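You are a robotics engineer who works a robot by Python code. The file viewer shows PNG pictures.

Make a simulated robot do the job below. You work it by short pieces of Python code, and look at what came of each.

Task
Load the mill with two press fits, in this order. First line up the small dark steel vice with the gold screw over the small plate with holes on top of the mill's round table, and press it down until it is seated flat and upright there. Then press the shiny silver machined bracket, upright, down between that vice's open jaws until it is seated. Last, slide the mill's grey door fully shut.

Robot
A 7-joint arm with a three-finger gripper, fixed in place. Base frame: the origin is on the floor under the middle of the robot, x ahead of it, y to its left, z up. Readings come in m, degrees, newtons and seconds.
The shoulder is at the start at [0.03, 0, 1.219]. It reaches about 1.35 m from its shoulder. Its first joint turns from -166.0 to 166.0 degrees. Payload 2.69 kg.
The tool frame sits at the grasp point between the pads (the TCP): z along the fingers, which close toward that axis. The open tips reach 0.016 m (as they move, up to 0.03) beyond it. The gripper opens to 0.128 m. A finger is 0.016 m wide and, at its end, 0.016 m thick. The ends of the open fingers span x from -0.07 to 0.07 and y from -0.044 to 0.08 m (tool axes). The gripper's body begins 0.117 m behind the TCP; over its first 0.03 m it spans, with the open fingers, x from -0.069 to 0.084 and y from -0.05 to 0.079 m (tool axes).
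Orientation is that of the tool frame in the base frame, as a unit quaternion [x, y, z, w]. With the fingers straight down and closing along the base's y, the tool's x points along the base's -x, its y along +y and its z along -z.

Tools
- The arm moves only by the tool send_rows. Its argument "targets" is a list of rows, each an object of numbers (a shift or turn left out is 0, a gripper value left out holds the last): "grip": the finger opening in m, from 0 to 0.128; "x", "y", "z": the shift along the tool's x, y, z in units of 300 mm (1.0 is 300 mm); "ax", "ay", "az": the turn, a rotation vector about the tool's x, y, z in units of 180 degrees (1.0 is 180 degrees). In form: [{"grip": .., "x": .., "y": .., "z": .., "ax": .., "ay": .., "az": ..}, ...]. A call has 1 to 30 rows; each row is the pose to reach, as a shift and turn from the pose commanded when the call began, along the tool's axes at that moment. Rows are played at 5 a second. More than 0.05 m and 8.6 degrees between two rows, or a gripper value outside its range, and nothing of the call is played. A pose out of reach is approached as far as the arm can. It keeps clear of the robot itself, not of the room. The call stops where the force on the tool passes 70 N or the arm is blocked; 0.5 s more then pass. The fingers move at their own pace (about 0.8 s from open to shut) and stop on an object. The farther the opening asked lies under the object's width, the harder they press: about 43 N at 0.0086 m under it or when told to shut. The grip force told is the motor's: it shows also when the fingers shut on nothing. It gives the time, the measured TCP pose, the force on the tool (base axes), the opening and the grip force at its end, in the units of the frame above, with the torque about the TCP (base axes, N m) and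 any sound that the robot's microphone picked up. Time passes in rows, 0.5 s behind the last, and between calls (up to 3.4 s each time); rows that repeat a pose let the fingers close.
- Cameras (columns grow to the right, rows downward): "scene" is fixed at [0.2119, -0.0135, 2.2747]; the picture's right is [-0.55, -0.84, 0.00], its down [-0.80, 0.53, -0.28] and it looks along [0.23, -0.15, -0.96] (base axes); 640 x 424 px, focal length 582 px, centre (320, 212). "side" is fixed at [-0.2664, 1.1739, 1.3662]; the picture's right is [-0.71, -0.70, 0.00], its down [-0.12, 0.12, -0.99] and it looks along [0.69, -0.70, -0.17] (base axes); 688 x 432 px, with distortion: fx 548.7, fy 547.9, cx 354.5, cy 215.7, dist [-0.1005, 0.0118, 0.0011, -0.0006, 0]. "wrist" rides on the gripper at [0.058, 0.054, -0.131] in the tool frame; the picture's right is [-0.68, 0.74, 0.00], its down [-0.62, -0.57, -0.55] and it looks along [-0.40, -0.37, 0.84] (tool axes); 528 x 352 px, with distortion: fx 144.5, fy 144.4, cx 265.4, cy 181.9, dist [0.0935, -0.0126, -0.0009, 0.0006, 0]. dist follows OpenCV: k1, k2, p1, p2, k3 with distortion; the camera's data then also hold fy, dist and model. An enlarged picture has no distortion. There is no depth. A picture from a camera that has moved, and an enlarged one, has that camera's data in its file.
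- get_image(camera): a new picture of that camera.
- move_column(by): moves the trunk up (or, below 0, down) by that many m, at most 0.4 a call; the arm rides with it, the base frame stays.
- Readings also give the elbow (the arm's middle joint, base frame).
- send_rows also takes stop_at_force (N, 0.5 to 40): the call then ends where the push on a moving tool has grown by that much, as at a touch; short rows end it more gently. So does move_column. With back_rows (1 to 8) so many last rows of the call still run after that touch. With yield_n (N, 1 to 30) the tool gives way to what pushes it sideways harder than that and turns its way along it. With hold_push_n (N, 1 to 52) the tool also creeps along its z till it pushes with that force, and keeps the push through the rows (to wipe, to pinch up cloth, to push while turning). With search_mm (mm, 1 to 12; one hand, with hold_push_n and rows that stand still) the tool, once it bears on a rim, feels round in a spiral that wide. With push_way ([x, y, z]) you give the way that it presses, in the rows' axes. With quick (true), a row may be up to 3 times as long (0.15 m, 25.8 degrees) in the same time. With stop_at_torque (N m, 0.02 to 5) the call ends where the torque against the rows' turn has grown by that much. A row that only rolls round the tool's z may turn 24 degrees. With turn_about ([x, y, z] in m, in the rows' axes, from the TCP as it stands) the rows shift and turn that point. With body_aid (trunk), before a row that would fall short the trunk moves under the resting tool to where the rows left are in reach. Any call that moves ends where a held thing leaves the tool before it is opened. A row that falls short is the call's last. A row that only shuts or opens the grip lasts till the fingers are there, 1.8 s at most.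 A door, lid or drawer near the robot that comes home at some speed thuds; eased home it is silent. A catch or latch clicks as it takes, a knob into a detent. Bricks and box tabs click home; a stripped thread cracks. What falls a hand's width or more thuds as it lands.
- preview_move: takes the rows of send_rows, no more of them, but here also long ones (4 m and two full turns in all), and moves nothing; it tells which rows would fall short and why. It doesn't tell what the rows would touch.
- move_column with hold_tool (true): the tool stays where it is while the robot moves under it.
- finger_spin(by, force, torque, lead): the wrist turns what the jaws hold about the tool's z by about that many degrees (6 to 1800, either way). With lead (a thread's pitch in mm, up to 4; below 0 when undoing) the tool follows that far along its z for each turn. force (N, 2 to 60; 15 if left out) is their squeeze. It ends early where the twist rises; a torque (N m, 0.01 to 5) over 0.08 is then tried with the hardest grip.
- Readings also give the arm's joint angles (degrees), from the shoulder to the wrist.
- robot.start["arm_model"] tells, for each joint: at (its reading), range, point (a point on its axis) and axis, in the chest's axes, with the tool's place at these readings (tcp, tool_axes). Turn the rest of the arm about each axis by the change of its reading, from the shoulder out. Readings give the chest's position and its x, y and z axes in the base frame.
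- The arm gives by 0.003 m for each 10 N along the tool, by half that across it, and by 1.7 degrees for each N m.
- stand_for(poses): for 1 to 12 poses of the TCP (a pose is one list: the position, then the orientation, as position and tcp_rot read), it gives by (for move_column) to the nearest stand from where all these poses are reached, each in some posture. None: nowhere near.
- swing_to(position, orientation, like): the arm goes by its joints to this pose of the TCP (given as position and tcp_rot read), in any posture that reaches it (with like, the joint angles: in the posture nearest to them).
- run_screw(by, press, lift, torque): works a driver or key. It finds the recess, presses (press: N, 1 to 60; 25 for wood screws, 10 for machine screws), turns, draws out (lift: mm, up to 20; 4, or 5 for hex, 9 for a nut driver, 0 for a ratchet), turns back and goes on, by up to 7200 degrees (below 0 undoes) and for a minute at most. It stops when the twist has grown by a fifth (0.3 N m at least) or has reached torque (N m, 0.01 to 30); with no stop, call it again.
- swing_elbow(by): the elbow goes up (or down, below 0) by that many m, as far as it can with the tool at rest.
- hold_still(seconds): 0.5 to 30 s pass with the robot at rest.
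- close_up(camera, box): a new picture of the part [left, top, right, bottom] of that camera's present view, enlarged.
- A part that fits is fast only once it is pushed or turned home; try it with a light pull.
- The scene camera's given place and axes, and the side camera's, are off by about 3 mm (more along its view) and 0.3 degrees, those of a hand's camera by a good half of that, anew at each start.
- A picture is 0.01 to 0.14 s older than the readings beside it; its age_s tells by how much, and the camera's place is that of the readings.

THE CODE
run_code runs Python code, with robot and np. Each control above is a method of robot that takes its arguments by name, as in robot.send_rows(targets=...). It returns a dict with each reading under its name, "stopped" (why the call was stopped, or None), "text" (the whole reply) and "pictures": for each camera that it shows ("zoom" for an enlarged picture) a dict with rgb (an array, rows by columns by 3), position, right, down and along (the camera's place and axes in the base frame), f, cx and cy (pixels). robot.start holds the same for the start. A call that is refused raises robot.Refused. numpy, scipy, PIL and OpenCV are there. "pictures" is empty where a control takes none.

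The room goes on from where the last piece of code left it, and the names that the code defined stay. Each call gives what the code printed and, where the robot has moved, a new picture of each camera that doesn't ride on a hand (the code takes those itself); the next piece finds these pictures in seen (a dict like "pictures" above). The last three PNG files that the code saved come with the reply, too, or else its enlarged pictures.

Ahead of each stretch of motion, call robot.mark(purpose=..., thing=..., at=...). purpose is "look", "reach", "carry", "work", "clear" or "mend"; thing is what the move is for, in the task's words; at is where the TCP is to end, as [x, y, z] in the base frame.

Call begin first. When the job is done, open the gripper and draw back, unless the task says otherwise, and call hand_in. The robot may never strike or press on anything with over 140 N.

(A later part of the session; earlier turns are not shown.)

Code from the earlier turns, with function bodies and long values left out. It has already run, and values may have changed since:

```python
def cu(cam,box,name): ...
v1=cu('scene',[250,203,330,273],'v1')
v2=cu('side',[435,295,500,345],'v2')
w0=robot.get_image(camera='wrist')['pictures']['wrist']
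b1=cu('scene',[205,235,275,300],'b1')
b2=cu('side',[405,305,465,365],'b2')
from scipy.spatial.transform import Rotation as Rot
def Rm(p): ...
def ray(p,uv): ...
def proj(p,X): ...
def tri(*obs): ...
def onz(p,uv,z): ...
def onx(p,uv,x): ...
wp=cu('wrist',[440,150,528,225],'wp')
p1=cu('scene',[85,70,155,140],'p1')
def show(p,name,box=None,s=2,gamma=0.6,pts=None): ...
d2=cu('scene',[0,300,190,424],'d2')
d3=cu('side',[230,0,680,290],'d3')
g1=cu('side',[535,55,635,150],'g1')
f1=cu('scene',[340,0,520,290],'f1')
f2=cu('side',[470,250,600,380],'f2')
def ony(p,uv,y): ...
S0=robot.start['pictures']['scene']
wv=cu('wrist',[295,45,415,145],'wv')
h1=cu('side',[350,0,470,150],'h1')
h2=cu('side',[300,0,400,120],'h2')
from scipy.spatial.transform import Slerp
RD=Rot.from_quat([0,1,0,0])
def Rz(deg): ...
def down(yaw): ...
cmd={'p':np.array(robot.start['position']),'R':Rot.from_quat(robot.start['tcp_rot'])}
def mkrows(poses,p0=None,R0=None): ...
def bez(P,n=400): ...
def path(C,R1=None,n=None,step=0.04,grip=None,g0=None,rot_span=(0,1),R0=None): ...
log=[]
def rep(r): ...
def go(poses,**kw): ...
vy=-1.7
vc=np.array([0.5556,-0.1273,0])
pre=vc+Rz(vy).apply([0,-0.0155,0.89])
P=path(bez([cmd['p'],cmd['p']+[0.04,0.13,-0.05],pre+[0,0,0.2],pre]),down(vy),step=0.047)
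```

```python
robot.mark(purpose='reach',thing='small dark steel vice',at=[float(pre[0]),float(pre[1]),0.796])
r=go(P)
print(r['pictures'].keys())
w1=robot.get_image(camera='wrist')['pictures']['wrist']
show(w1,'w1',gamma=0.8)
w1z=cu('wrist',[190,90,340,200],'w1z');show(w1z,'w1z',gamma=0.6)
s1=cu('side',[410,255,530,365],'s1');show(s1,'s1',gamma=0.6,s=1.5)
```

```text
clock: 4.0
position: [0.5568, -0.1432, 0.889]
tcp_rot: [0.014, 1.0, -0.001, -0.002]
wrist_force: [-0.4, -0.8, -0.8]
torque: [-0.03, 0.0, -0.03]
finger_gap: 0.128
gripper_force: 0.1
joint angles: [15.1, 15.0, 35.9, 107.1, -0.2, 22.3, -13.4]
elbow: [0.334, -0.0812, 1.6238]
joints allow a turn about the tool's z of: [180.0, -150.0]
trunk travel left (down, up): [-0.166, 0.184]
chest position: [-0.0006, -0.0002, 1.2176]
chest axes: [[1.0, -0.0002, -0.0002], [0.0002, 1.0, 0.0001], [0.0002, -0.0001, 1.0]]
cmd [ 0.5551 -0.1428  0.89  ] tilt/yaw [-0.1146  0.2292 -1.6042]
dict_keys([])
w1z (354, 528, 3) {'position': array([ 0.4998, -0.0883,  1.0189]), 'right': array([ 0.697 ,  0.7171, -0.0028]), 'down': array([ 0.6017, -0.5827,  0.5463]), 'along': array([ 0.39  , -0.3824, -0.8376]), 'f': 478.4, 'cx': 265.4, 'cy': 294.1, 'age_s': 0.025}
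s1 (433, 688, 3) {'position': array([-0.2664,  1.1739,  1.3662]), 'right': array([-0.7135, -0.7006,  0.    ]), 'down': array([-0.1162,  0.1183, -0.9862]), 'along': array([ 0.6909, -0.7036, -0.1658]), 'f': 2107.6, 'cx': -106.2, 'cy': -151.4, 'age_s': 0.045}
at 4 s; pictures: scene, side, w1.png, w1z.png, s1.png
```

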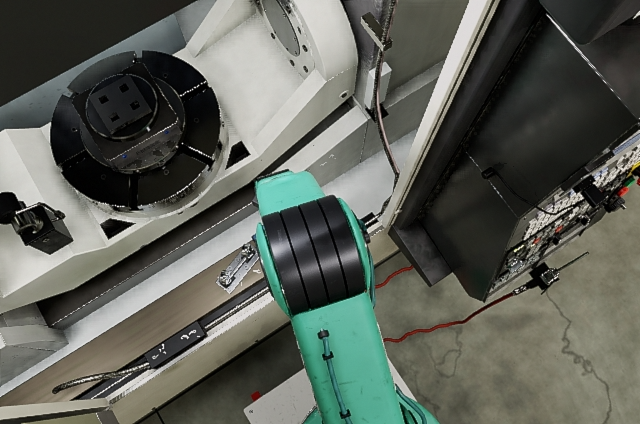

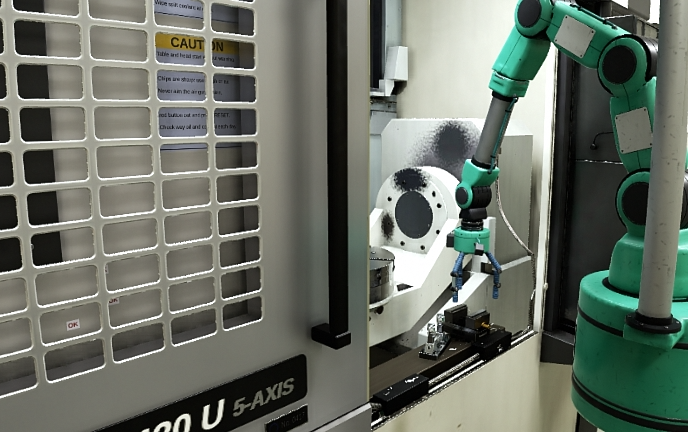

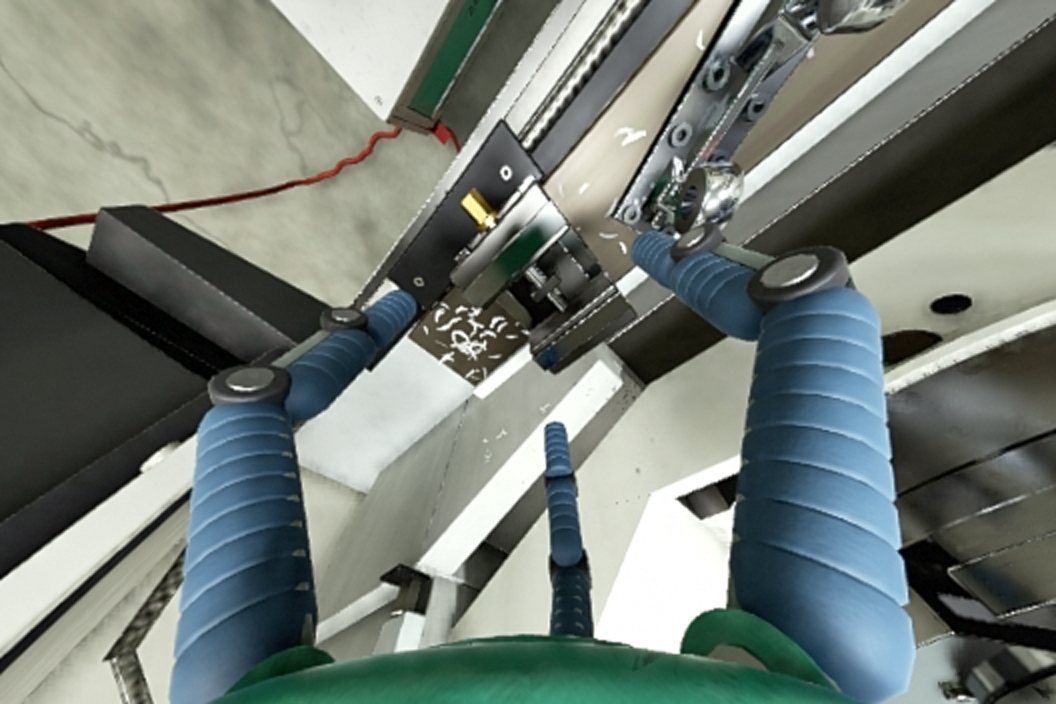

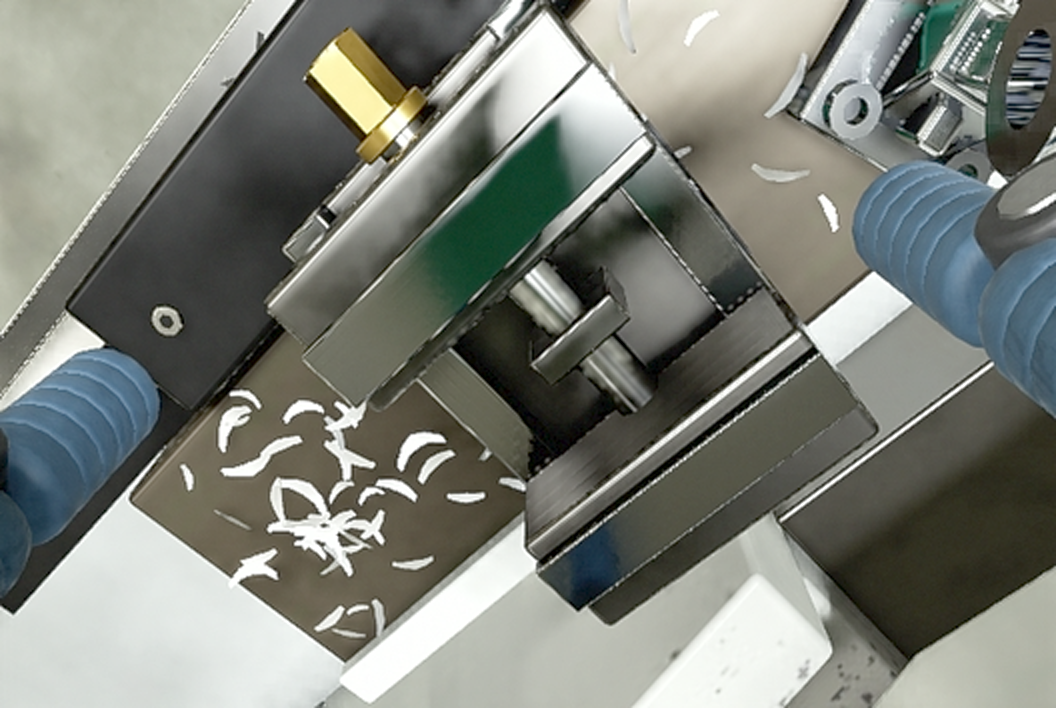

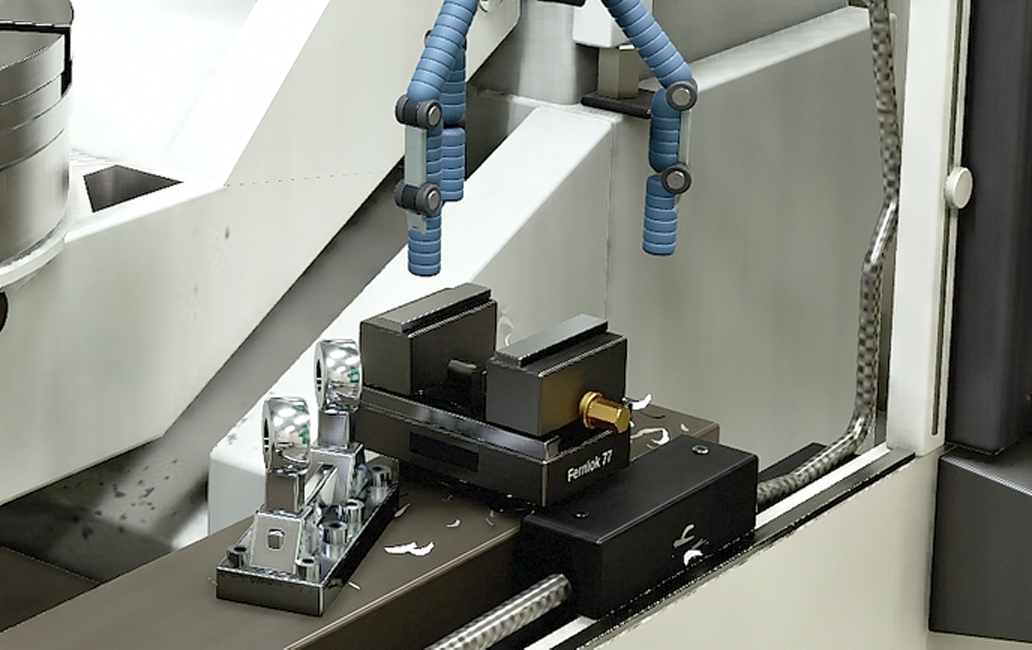

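```python
w1b=cu('wrist',[290,0,470,135],'w1b');show(w1b,'w1b',gamma=0.7)
w1r=cu('wrist',[305,95,435,175],'w1r');show(w1r,'w1r',gamma=0.7)
w1l=cu('wrist',[95,130,225,215],'w1l');show(w1l,'w1l',gamma=0.7)
```

```text
w1b (354, 528, 3) {'position': array([ 0.4998, -0.0883,  1.0189]), 'right': array([ 0.697 ,  0.7171, -0.0028]), 'down': array([ 0.6017, -0.5827,  0.5463]), 'along': array([ 0.39  , -0.3824, -0.8376]), 'f': 415.6, 'cx': -29.8, 'cy': 473.6, 'age_s': 0.025}
w1r (354, 528, 3) {'position': array([ 0.4998, -0.0883,  1.0189]), 'right': array([ 0.697 ,  0.7171, -0.0028]), 'down': array([ 0.6017, -0.5827,  0.5463]), 'along': array([ 0.39  , -0.3824, -0.8376]), 'f': 652.0, 'cx': -172.0, 'cy': 379.8, 'age_s': 0.025}
w1l (354, 528, 3) {'position': array([ 0.4998, -0.0883,  1.0189]), 'right': array([ 0.697 ,  0.7171, -0.0028]), 'down': array([ 0.6017, -0.5827,  0.5463]), 'along': array([ 0.39  , -0.3824, -0.8376]), 'f': 611.1, 'cx': 678.1, 'cy': 215.4, 'age_s': 0.025}
at 4 s; pictures: w1b.png, w1r.png, w1l.png
```

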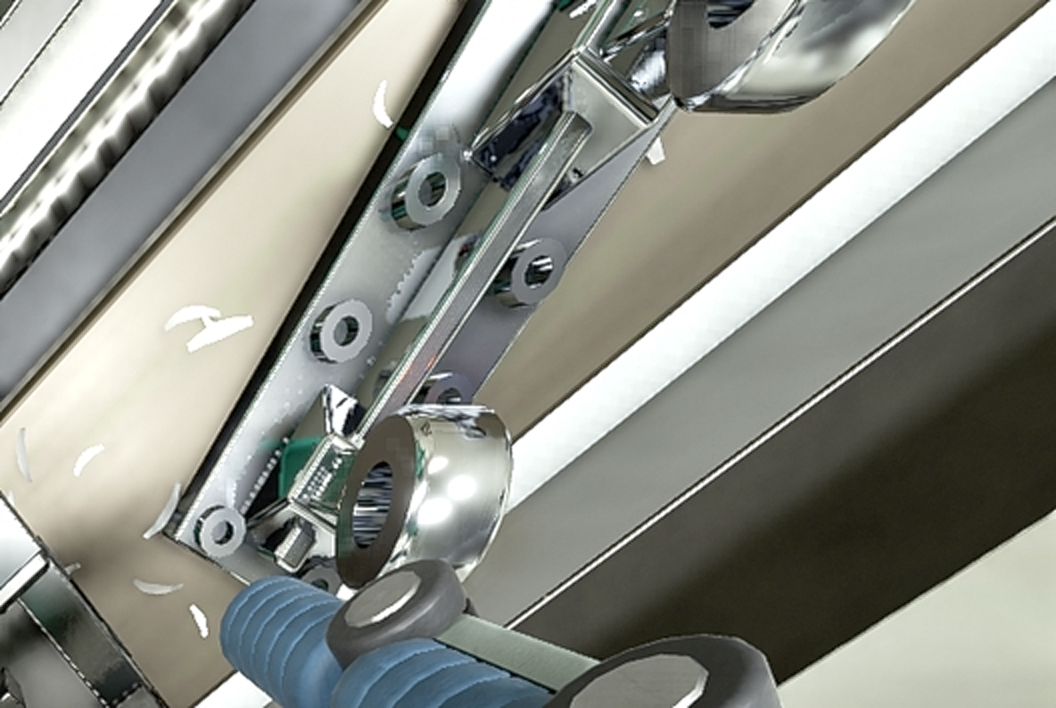

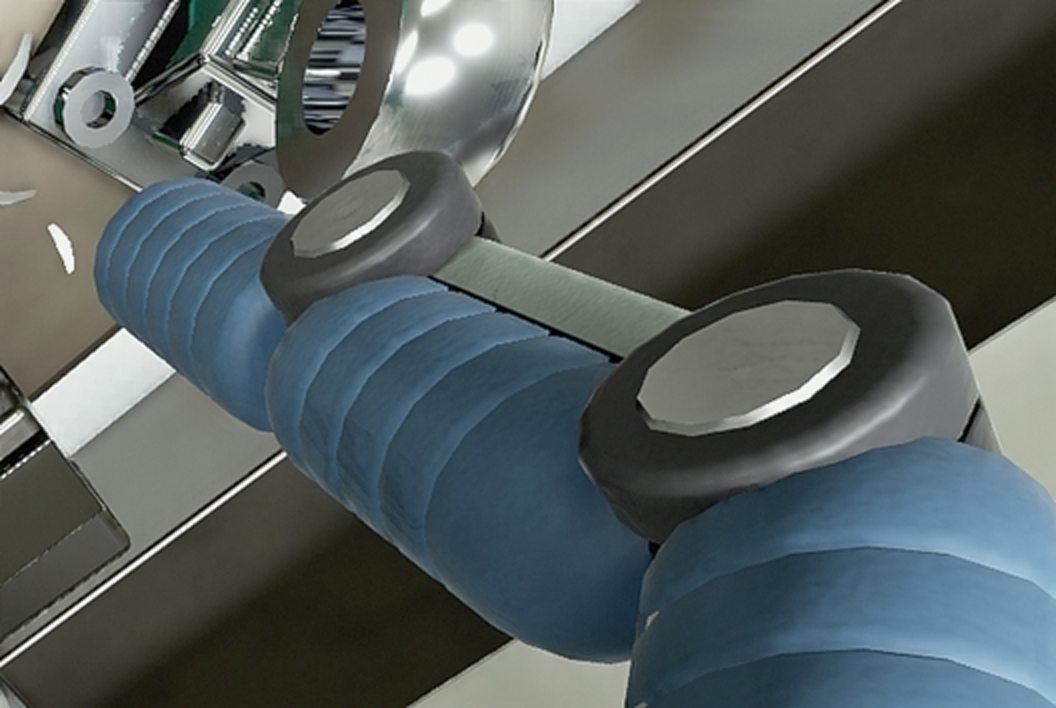

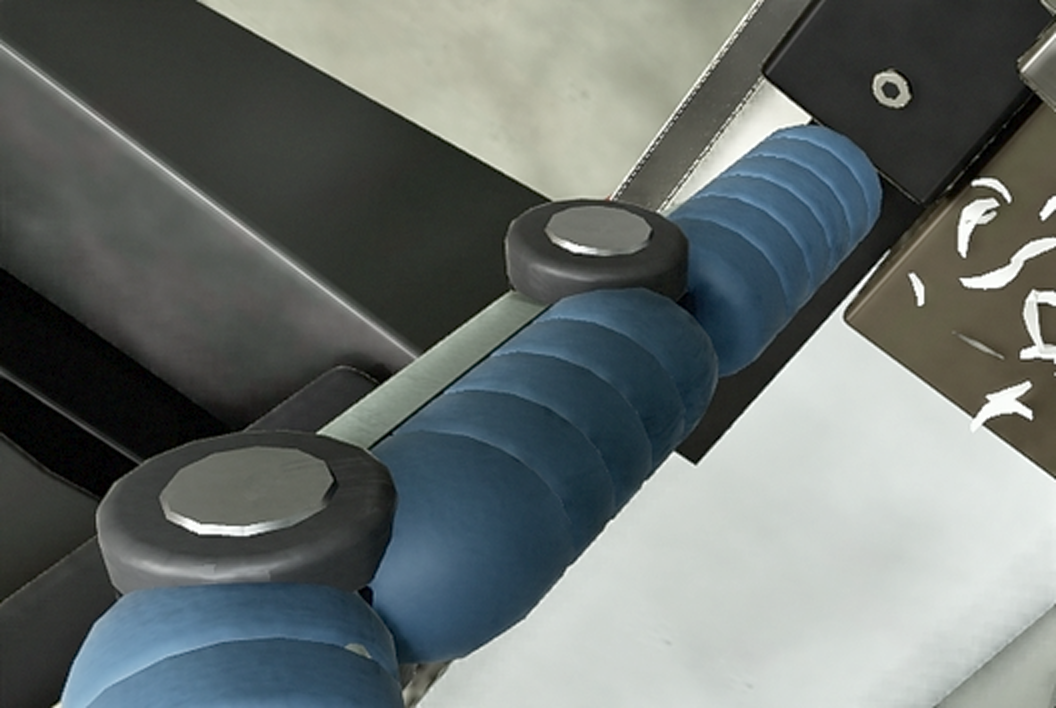

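```python
s1g=cu('side',[440,245,515,310],'s1g');show(s1g,'s1g',gamma=0.7,s=2,box=[100,0,600,433])
w1n=cu('wrist',[215,55,325,135],'w1n');show(w1n,'w1n',gamma=0.7)
show(wv,'wv',gamma=0.7,s=2)
```

```text
s1g (433, 688, 3) {'position': array([-0.2664,  1.1739,  1.3662]), 'right': array([-0.7135, -0.7006,  0.    ]), 'down': array([-0.1162,  0.1183, -0.9862]), 'along': array([ 0.6909, -0.7036, -0.1658]), 'f': 3597.0, 'cx': -469.6, 'cy': -193.0, 'age_s': 0.045}
w1n (354, 528, 3) {'position': array([ 0.4998, -0.0883,  1.0189]), 'right': array([ 0.697 ,  0.7171, -0.0028]), 'down': array([ 0.6017, -0.5827,  0.5463]), 'along': array([ 0.39  , -0.3824, -0.8376]), 'f': 691.9, 'cx': 243.1, 'cy': 573.2, 'age_s': 0.025}
at 4 s; pictures: s1g.png, w1n.png, wv.png
```

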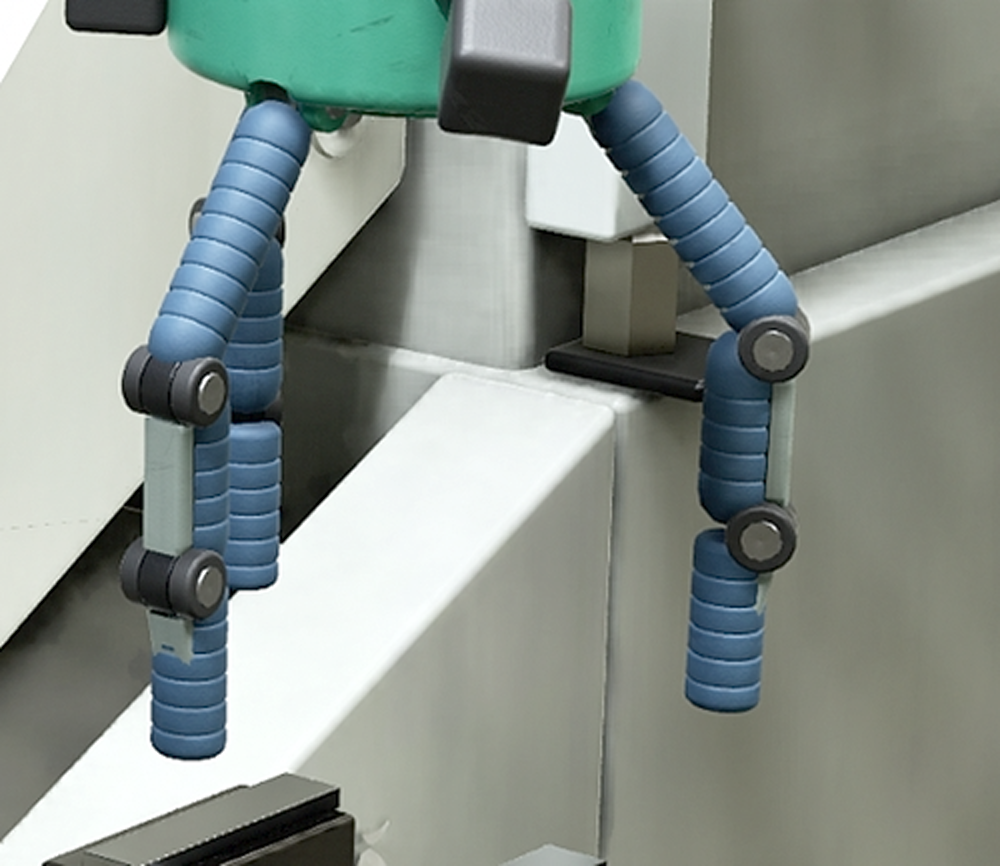

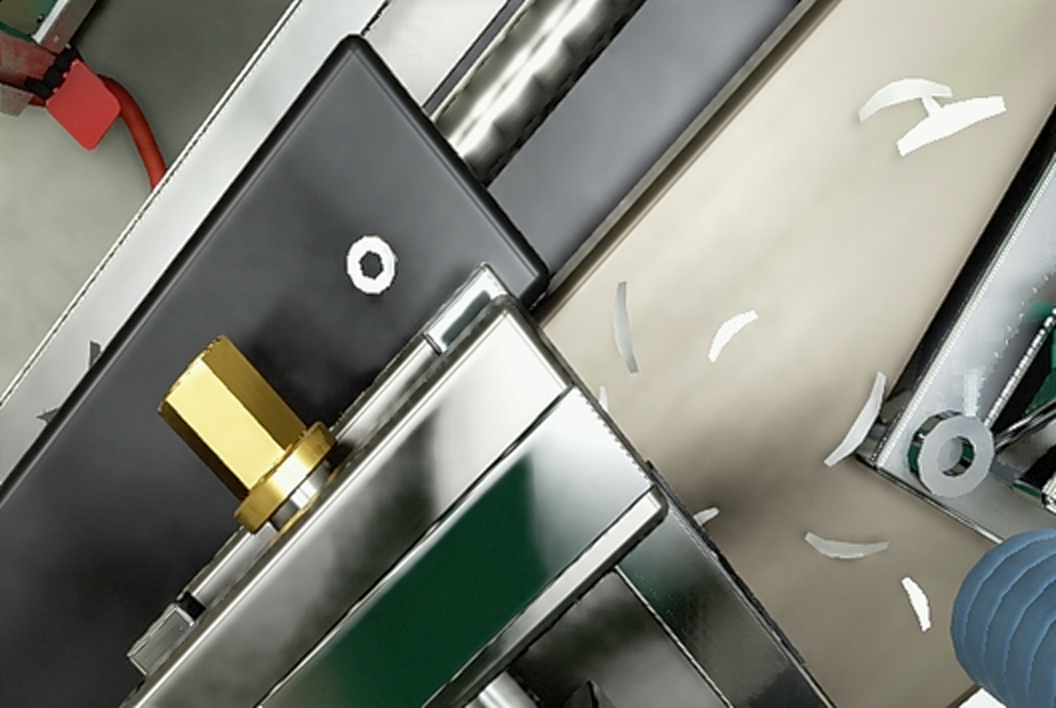

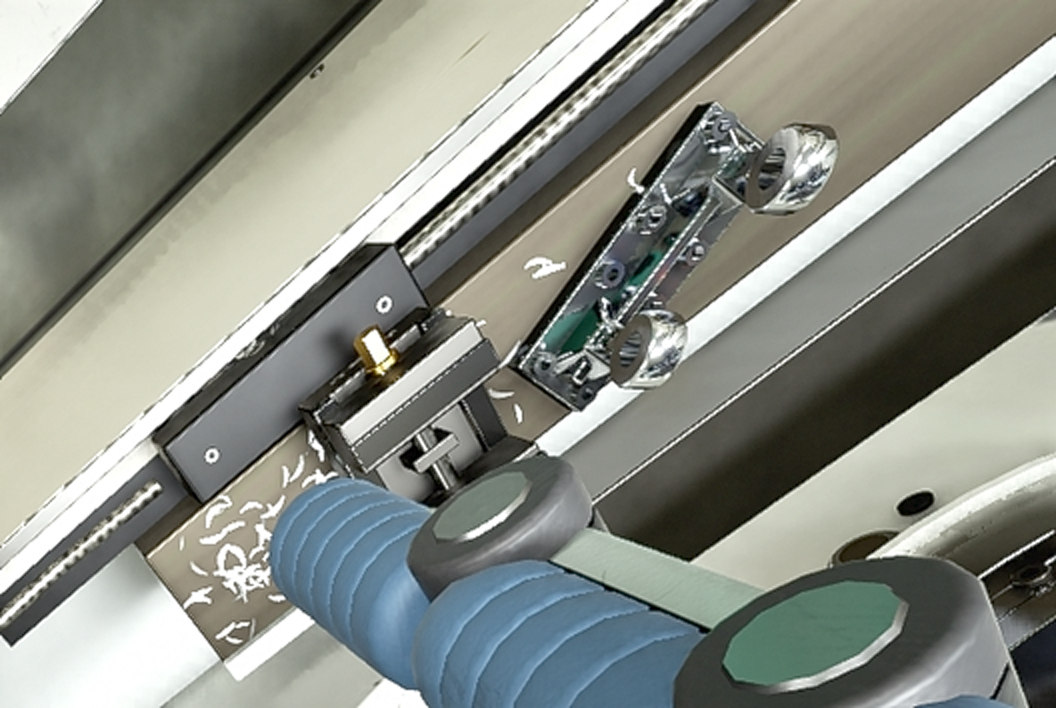

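```python
from scipy.optimize import least_squares
def camof(p):
    if abs(p['position'][2]-2.2747)<1e-3: return 'scene'
    if abs(p['position'][1]-1.1739)<1e-3: return 'side'
    return 'wrist'
def key(p): return tuple(np.round(p['position'],4))
def H(u,v,s=2,ox=0,oy=0): return (u/s+ox,v/s+oy)
OBS={
'sL':[(v1,(324.5,403)),(v2,(463,412)),(w1n,H(371,265)),(wv,H(384,304))],
'sR':[(v1,(543,263)),(v2,(639,317)),(w1z,H(167,320)),(w1l,H(891,89)),(wv,H(211,456))],
'nsoL':[(v1,(252,333)),(v2,H(553,267,2,100,50)),(w1z,H(591,64)),(w1n,H(574,386))],
'nsoR':[(v1,(409,238)),(v2,H(807,159,2,100,50)),(w1z,H(304,357))],
'nsiL':[(v1,(237,305)),(v2,H(478,248,2,100,50)),(w1z,H(645,133)),(w1n,H(653,484))],
'nsiR':[(v1,(392,210)),(v2,H(735,139,2,100,50)),(w1z,H(356,406))],
'fsiL':[(v1,(170,194)),(v2,H(206,167,2,100,50)),(w1z,H(815,350))],
'fsiR':[(v1,(325,104)),(v2,H(465,66,2,100,50)),(w1z,H(537,571))],
'fsoL':[(v1,(154,166)),(v2,H(136,149,2,100,50)),(w1z,H(859,404))],
'fsoR':[(v1,(308,77)),(v2,H(398,46,2,100,50)),(w1z,H(580,609))],
'sill':[(v1,(632,146)),(v2,(667,281)),(w1z,H(131,499)),(w1l,H(843,319))],
'bo1':[(b1,(248,351)),(b2,(343,331))],
'bo4':[(b1,(437,115)),(b2,(430,218)),(w1n,H(956,456)),(w1b,H(222,531))],
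'bo3':[(b1,(362,209)),(b2,(396,261)),(w1b,H(346,331))],
'bo2':[(b1,(318,264)),(b2,(376,288)),(w1b,H(432,188))],
'bo6':[(b1,(257,216)),(w1b,H(538,271))],
'pA':[(wp,(229,181)),(p1,(505,234))],'pB':[(wp,(444,86)),(p1,(256,375))],'pC':[(wp,(451,190)),(p1,(130,160))],'pD':[(wp,(253,270)),(p1,(373,27))],
'hA':[(wp,(284.5,183.5)),(p1,(409.5,215))],'hB':[(wp,(390.5,137.5)),(p1,(286,285))],'hC':[(wp,(395.5,188)),(p1,(220.5,178.5))],'hD':[(wp,(295,230)),(p1,(343.5,109.5))],
'blue':[(wp,(133,101)),(p1,(603,377))]}
def pose_of(r): return (np.array(r['position']),Rot.from_quat(r['tcp_rot']))
POSE={key(w0):pose_of(robot.start),key(w1):pose_of(log[0])}
# knuckle discs: (finger, level, picture, uv, pose key)
KN=[(0,0,w1r,H(347,209),key(w1)),(0,1,w1r,H(741,360),key(w1)),(1,0,w1l,H(599,229),key(w1)),(1,1,w1l,H(247,485),key(w1)),
(0,0,s1g,H(209,587,2,100),key(w1)),(0,1,s1g,H(211,393,2,100),key(w1)),(1,0,s1g,H(761,540,2,100),key(w1)),(1,1,s1g,H(773,350,2,100),key(w1)),
(1,0,g1,H(579,650,2,150),key(w0)),(1,1,g1,H(594,510,2,150),key(w0)),(0,0,g1,H(225,653,2,150),key(w0)),(0,1,g1,H(233,508,2,150),key(w0))]
def corr(p,c,e=None):
    R=Rm(p);q=dict(p);pos=p['position']+R@c[:3];R=R@Rot.from_rotvec(c[3:]).as_matrix()
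    if e is not None: pos=pos+e[:3];R=Rot.from_rotvec(e[3:]).as_matrix()@R
    q['position']=pos;q['right'],q['down'],q['along']=R.T;return q
def pj(p,X):
    if 'dist' in p: return proj(p,X)[0]
    c=(X-p['position']);z=c@p['along'];return np.array([p['cx']+p['f']*(c@p['right'])/z,p['cy']+p['f']*(c@p['down'])/z])
CAL={};PE={};PT={}
def bundle():
    names=list(OBS);ks=sorted({key(p) for o in OBS.values() for p,_ in o if camof(p)=='wrist'})
    x0=np.r_[np.zeros(18+6*len(ks)),[0.08,0.0105,-0.024,0.083,0.011,-0.066],np.concatenate([tri(*OBS[n])[0] for n in names])]
    def un(x):
        C=dict(scene=x[:6],side=x[6:12],wrist=x[12:18]);E={k:x[18+6*i:24+6*i] for i,k in enumerate(ks)}
        o=18+6*len(ks);return C,E,x[o:o+6].reshape(2,3),dict(zip(names,x[o+6:].reshape(-1,3)))
    def res(x):
        C,E,K,X=un(x);r=[];cache={}
        def cp(p):
            if id(p) not in cache: cache[id(p)]=corr(p,C[camof(p)],E.get(key(p)))
            return cache[id(p)]
        for n in names:
            for p,uv in OBS[n]: r+=list((pj(cp(p),X[n])-uv)/1.0)
        for f,l,p,uv,k in KN:
            a=np.radians([90,-30][f]);er=np.array([np.cos(a),np.sin(a),0]);et=np.array([-np.sin(a),np.cos(a),0])*[-1,1][f]
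            Xt=er*K[l,0]+et*K[l,1]+[0,0,K[l,2]];W=POSE[k][0]+POSE[k][1].apply(Xt)
            r+=list((pj(cp(p),W)-uv)/2.0)
        for c,sp,sr in(('scene',.003,.3),('side',.003,.3),('wrist',.0018,.18)):
            r+=list(C[c][:3]/(sp*np.array([1,1,1.7])))+list(C[c][3:]/np.radians(sr))
        for k in ks: r+=list(E[k][:3]/0.0007)+list(E[k][3:]/np.radians(0.08))
        return np.array(r)
    s=least_squares(res,x0,x_scale=1e-3,loss='soft_l1',f_scale=2)
    C,E,K,X=un(s.x);CAL.update(C);PE.update(E);PT.update(X)
    print('rms',np.sqrt(np.mean(s.fun**2)),'max',np.abs(s.fun).max())
    for c in C: print(c,C[c][:3]*1000,np.degrees(C[c][3:]))
    for k in E: print(k,E[k][:3]*1000,np.degrees(E[k][3:]))
    print(K)
    for n in names: print(n,X[n])
def fix(p): return corr(p,CAL[camof(p)],PE.get(key(p)))
bundle()
S=np.array([PT[n] for n in ['nsoL','nsoR','nsiL','nsiR','fsiL','fsiR','fsoL','fsoR']]);print('vice',S.mean(0))
d=(S[0::2]-S[1::2]).mean(0);print(np.linalg.norm(d),np.degrees(np.arctan2(-d[0],d[1])));d=(S[4:]-S[:4]).mean(0);print(np.degrees(np.arctan2(d[1],d[0])))
for k,p in((key(w0),w0),(key(w1),w1)): print(POSE[k][1].inv().apply(p['position']-POSE[k][0]))
```

```text
rms 0.42690723326702634 max 1.9901969111447784
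scene [ 0.2987 -1.8914 -1.677 ] [0.0378 0.0309 0.0041]
side [ 0.6988  0.5371 -2.658 ] [-0.037   0.0263  0.2104]
wrist [-0.0602 -0.252   0.3743] [-0.1516 -0.078  -0.0316]
(np.float64(0.2885), np.float64(-0.2819), np.float64(1.4679)) [-0.0868 -0.0737  0.0611] [ 0.0128  0.0078 -0.0378]
(np.float64(0.4998), np.float64(-0.0883), np.float64(1.0189)) [ 0.0668  0.0796 -0.0987] [-0.0453 -0.0162  0.0347]
[[ 0.0787  0.0084 -0.0221]
 [ 0.0798  0.0087 -0.0644]]
sL [ 0.4891 -0.1047  0.7584]
sR [ 0.4889 -0.2185  0.7588]
nsoL [ 0.5169 -0.0916  0.8336]
nsoR [ 0.5151 -0.1676  0.8333]
nsiL [ 0.5313 -0.0919  0.8332]
nsiR [ 0.5292 -0.1681  0.8333]
fsiL [ 0.586  -0.0935  0.8333]
fsiR [ 0.584  -0.1693  0.8331]
fsoL [ 0.6008 -0.094   0.8329]
fsoR [ 0.598  -0.1694  0.8335]
sill [ 0.5135 -0.2826  0.7472]
bo1 [0.532  0.0572 0.7724]
bo4 [ 0.572  -0.0556  0.7728]
bo3 [ 0.556  -0.0104  0.7727]
bo2 [0.5465 0.0161 0.7725]
bo6 [0.5763 0.0262 0.774 ]
pA [ 0.9163 -0.0184  1.0754]
pB [0.9165 0.0857 1.0757]
pC [1.0196 0.0846 1.0767]
pD [ 1.0199 -0.0181  1.0755]
hA [0.9429 0.0077 1.0752]
hB [0.9424 0.0596 1.0759]
hC [0.9951 0.0597 1.0754]
hD [0.9952 0.0077 1.0755]
blue [ 0.8725 -0.0211  1.0244]
vice [ 0.5577 -0.1307  0.8333]
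0.07587671756362263 -1.6362841963612185
-1.4431401156076733
[ 0.0585  0.0535 -0.1281]
[ 0.059   0.053  -0.1298]
at 4 s; pictures: none, as the robot has not moved
```

```python
vy=-1.55;vc=np.array([0.5577,-0.1307,0])
for uv in [H(487,262),H(127,657)]: print(Rz(-vy).apply(onz(fix(w1n),uv,0.796)-vc))
for uv in [H(877,431),H(609,625),H(267,305),H(547,5),H(526,549),H(802,329),H(656,146),H(378,411)]: print(Rz(-vy).apply(onz(fix(w1z),uv,0.828)-vc))
off=np.array(log[-1]['position'])-cmd['p']
gp=vc+Rz(vy).apply([0,-0.0153,0.794])
robot.mark(purpose='reach',thing='small dark steel vice',at=gp.tolist())
t=gp-off
r=go(path(bez([cmd['p'],t+[0,0,0.07],t+[0,0,0.04],t]),down(vy-0.1),n=7))
w2=robot.get_image(camera='wrist')['pictures']['wrist']
show(w2,'w2',gamma=0.7)
s2=cu('side',[420,285,520,365],'s2');show(s2,'s2',gamma=0.6,s=1.5)
```

```text
[-0.0576  0.0383  0.796 ]
[-0.0574 -0.0383  0.796 ]
[0.0529 0.0376 0.828 ]
[ 0.0532 -0.0377  0.828 ]
[-0.0529 -0.0375  0.828 ]
[-0.053   0.0379  0.828 ]
[ 0.0237 -0.0379  0.828 ]
[0.0233 0.0383 0.828 ]
[-0.0232  0.0378  0.828 ]
[-0.0226 -0.0379  0.828 ]
clock: 5.9
position: [0.5582, -0.1458, 0.7936]
tcp_rot: [0.014, 1.0, -0.001, -0.002]
wrist_force: [0.5, -0.1, 0.0]
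torque: [-0.01, -0.01, -0.04]
finger_gap: 0.128
gripper_force: 0.0
joint angles: [15.4, 23.5, 39.9, 102.0, -0.3, 14.8, -13.5]
elbow: [0.3933, -0.102, 1.554]
joints allow a turn about the tool's z of: [180.0, -150.0]
trunk travel left (down, up): [-0.166, 0.184]
chest position: [-0.0007, -0.0001, 1.2176]
chest axes: [[1.0, -0.0002, -0.0001], [0.0002, 1.0, 0.0], [0.0001, 0.0, 1.0]]
cmd [ 0.5556 -0.1456  0.795 ] tilt/yaw [-0.1146  0.2292 -1.6042]
s2 (433, 688, 3) {'position': array([-0.2664,  1.1739,  1.3662]), 'right': array([-0.7135, -0.7006,  0.    ]), 'down': array([-0.1162,  0.1183, -0.9862]), 'along': array([ 0.6909, -0.7036, -0.1658]), 'f': 2885.2, 'cx': -271.6, 'cy': -366.1, 'age_s': 0.026}
at 6 s; pictures: scene, side, w2.png, s2.png
```

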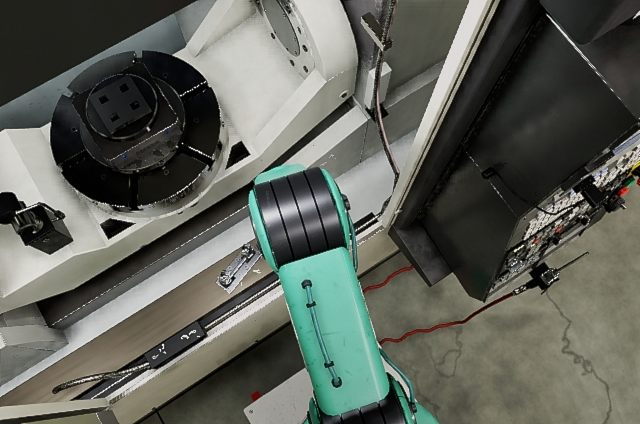

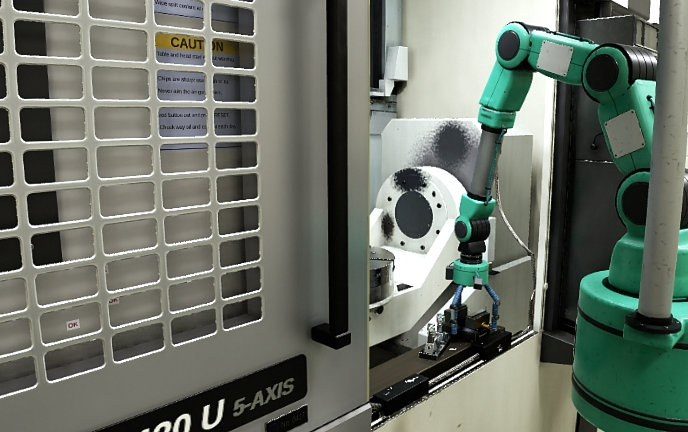

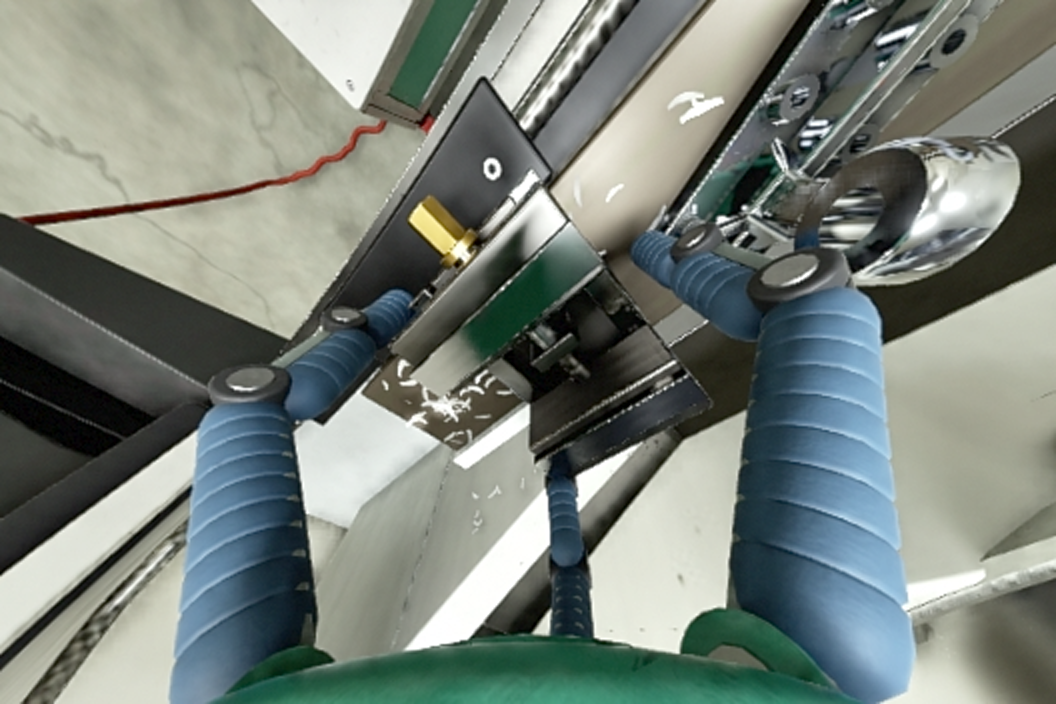

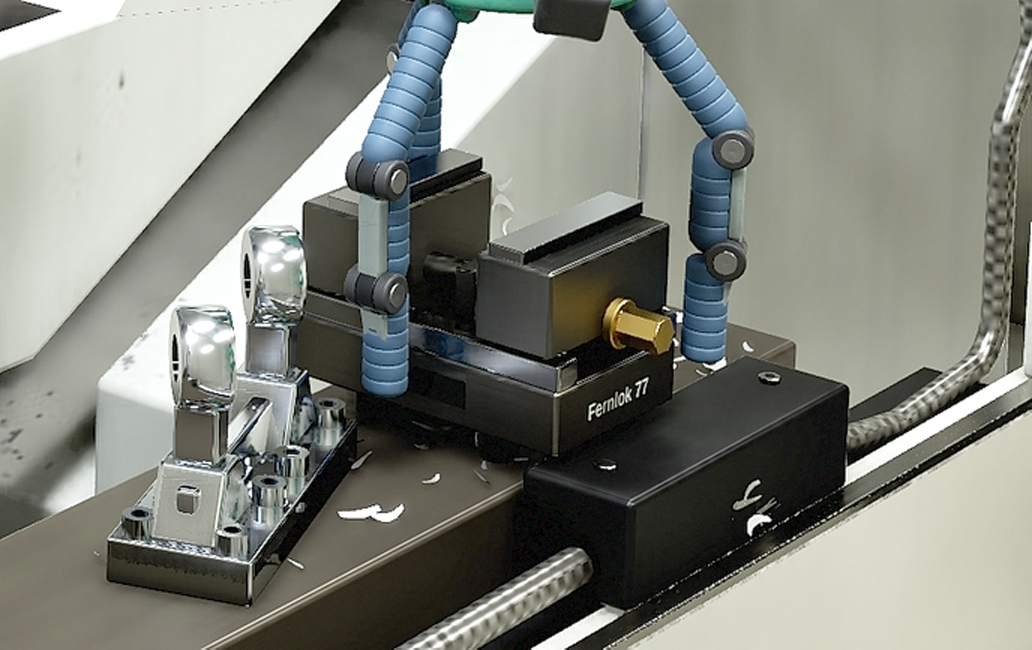

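```python
VB=[180,80,370,250]
w2z=cu('wrist',VB,'w2z')
def rect(x0,x1,y0,y1,z): return np.array([[x0,y0,z],[x1,y0,z],[x1,y1,z],[x0,y1,z]])
# vice model: origin at centre, z=0 at the top of the jaw strips
VM=[rect(-0.0417,-0.0274,-0.038,0.038,0),rect(0.0274,0.0417,-0.038,0.038,0),rect(-0.0575,0.0575,-0.0383,0.0383,-0.0373)]
show(fix(w2z),'w2z',gamma=0.6,pts=[Rz(vy).apply(m)+vc+[0,0,0.8333] for m in VM]+[[PT['sL']]])
show(fix(w2z),'w2zz',gamma=0.5)
print(pose_of(log[-1])[1].inv().apply(w2['position']-pose_of(log[-1])[0]))
w2b=cu('wrist',[320,0,528,150],'w2b');show(w2b,'w2b',gamma=0.6)
```

```text
w2z (354, 528, 3) {'position': array([ 0.5015, -0.0907,  0.9237]), 'right': array([ 0.6959,  0.7181, -0.0028]), 'down': array([ 0.6024, -0.5816,  0.5468]), 'along': array([ 0.391 , -0.3822, -0.8373]), 'f': 310.8, 'cx': 245.4, 'cy': 210.2, 'age_s': 0.039}
[ 0.0587  0.0532 -0.13  ]
w2b (354, 528, 3) {'position': array([ 0.5015, -0.0907,  0.9237]), 'right': array([ 0.6959,  0.7181, -0.0028]), 'down': array([ 0.6024, -0.5816,  0.5468]), 'along': array([ 0.391 , -0.3822, -0.8373]), 'f': 374.5, 'cx': -93.5, 'cy': 424.8, 'age_s': 0.039}
at 6 s; pictures: w2z.png, w2zz.png, w2b.png
```

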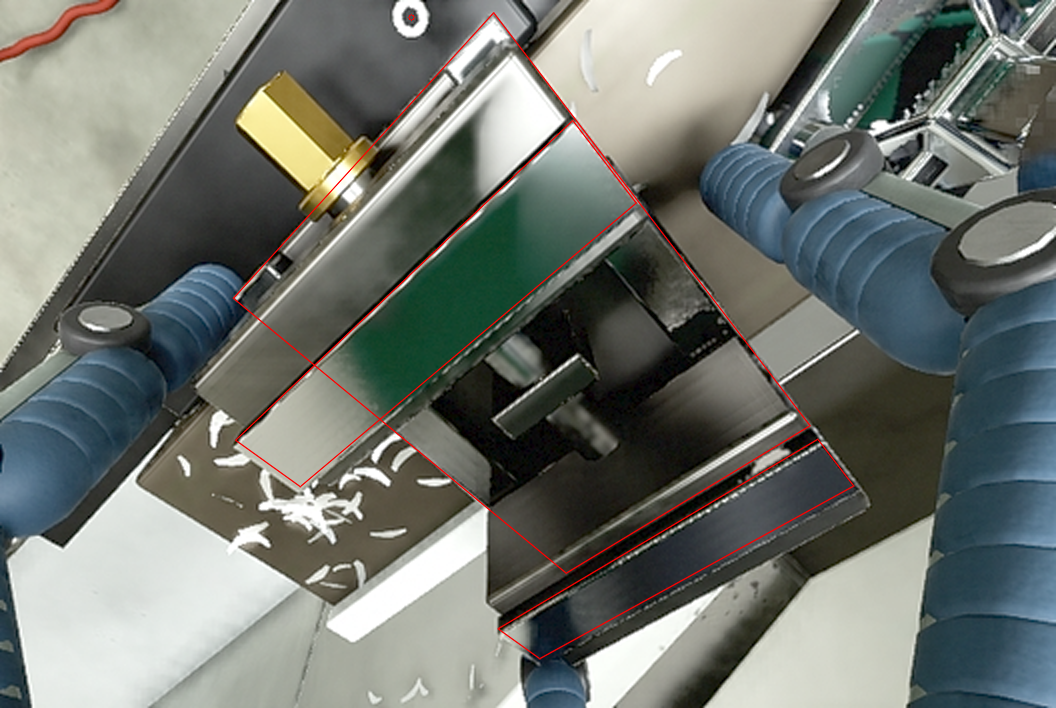

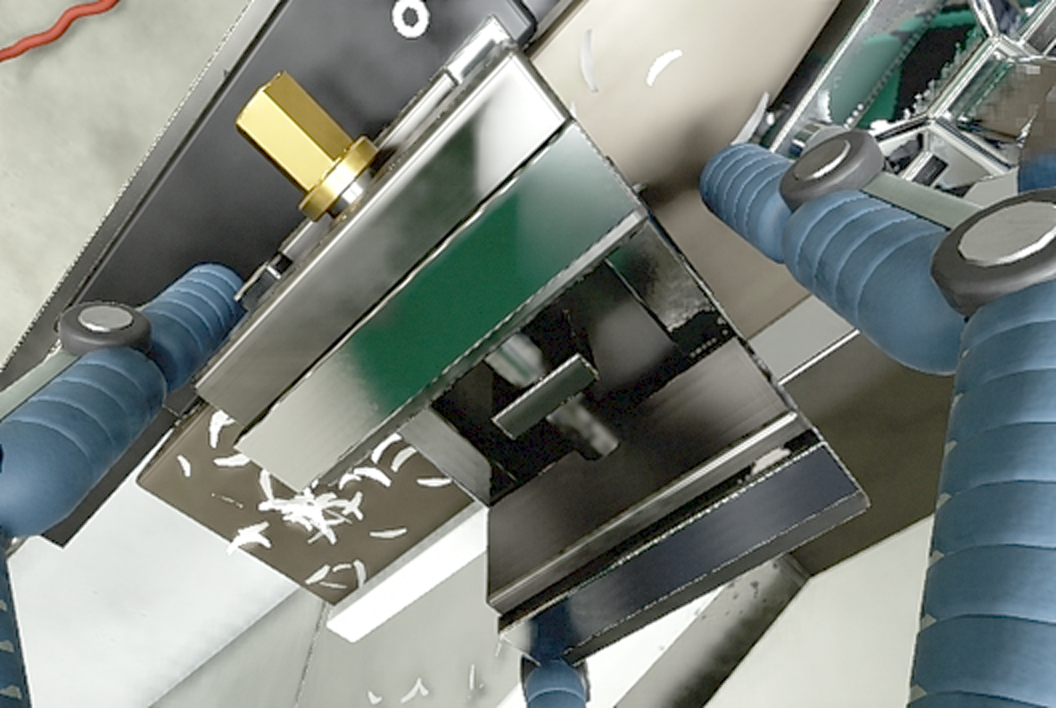

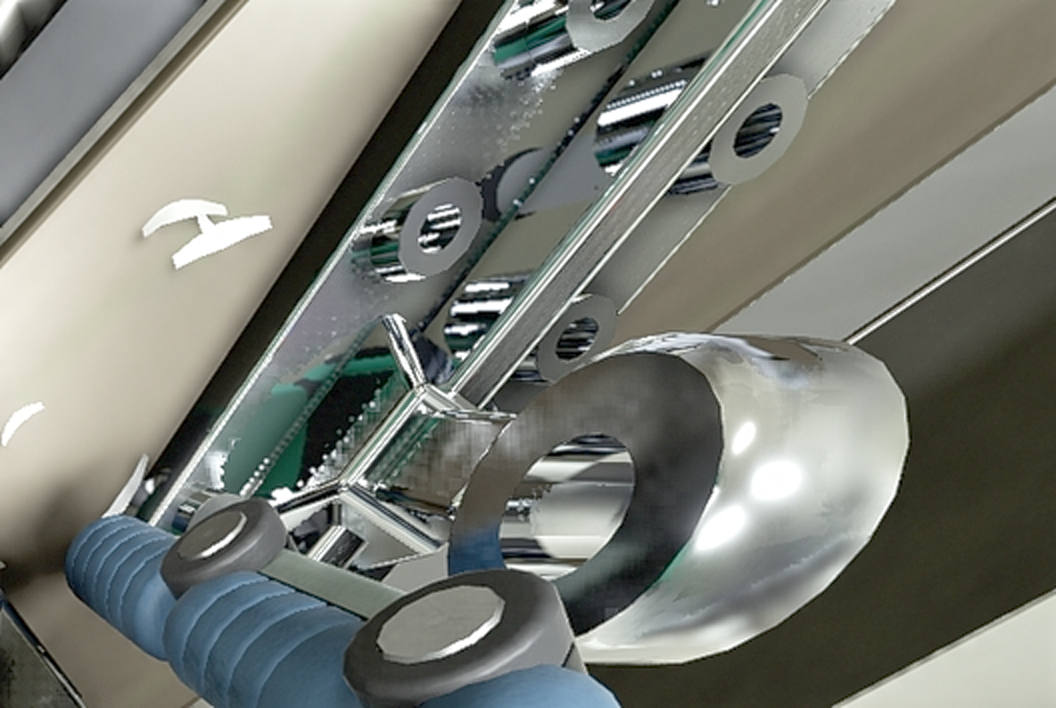

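```python
r=go([(cmd['p'],cmd['R'],0.09)])
w3z=cu('wrist',VB,'w3z')
show(fix(w3z),'w3z',gamma=0.6,pts=[Rz(vy).apply(m)+vc+[0,0,0.8333] for m in VM]+[[PT['sL']]])
s3=cu('side',[420,285,520,365],'s3');show(s3,'s3',gamma=0.6,s=1.5)
```

```text
clock: 6.6
position: [0.5584, -0.146, 0.7936]
tcp_rot: [0.014, 1.0, -0.001, -0.001]
wrist_force: [1.5, 1.7, -0.3]
mean force: [0.04, 0.1, 0.15]
torque: [-0.13, 0.13, 0.04]
finger_gap: 0.1074
gripper_force: 42.5
joint angles: [15.4, 23.5, 39.9, 102.0, -0.3, 14.8, -13.5]
elbow: [0.3933, -0.102, 1.554]
joints allow a turn about the tool's z of: [180.0, -150.0]
trunk travel left (down, up): [-0.166, 0.184]
chest position: [-0.0007, -0.0001, 1.2176]
chest axes: [[1.0, -0.0002, -0.0001], [0.0002, 1.0, 0.0], [0.0001, 0.0, 1.0]]
cmd [ 0.5556 -0.1456  0.795 ] tilt/yaw [-0.1146  0.1146 -1.6042]
w3z (354, 528, 3) {'position': array([ 0.5016, -0.0908,  0.9237]), 'right': array([ 0.6956,  0.7185, -0.0027]), 'down': array([ 0.6026, -0.5813,  0.5468]), 'along': array([ 0.3913, -0.382 , -0.8373]), 'f': 310.8, 'cx': 245.4, 'cy': 210.2, 'age_s': 0.024}
s3 (433, 688, 3) {'position': array([-0.2664,  1.1739,  1.3662]), 'right': array([-0.7135, -0.7006,  0.    ]), 'down': array([-0.1162,  0.1183, -0.9862]), 'along': array([ 0.6909, -0.7036, -0.1658]), 'f': 2885.2, 'cx': -271.6, 'cy': -366.1, 'age_s': 0.044}
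at 7 s; pictures: scene, side, w3z.png, s3.png
```

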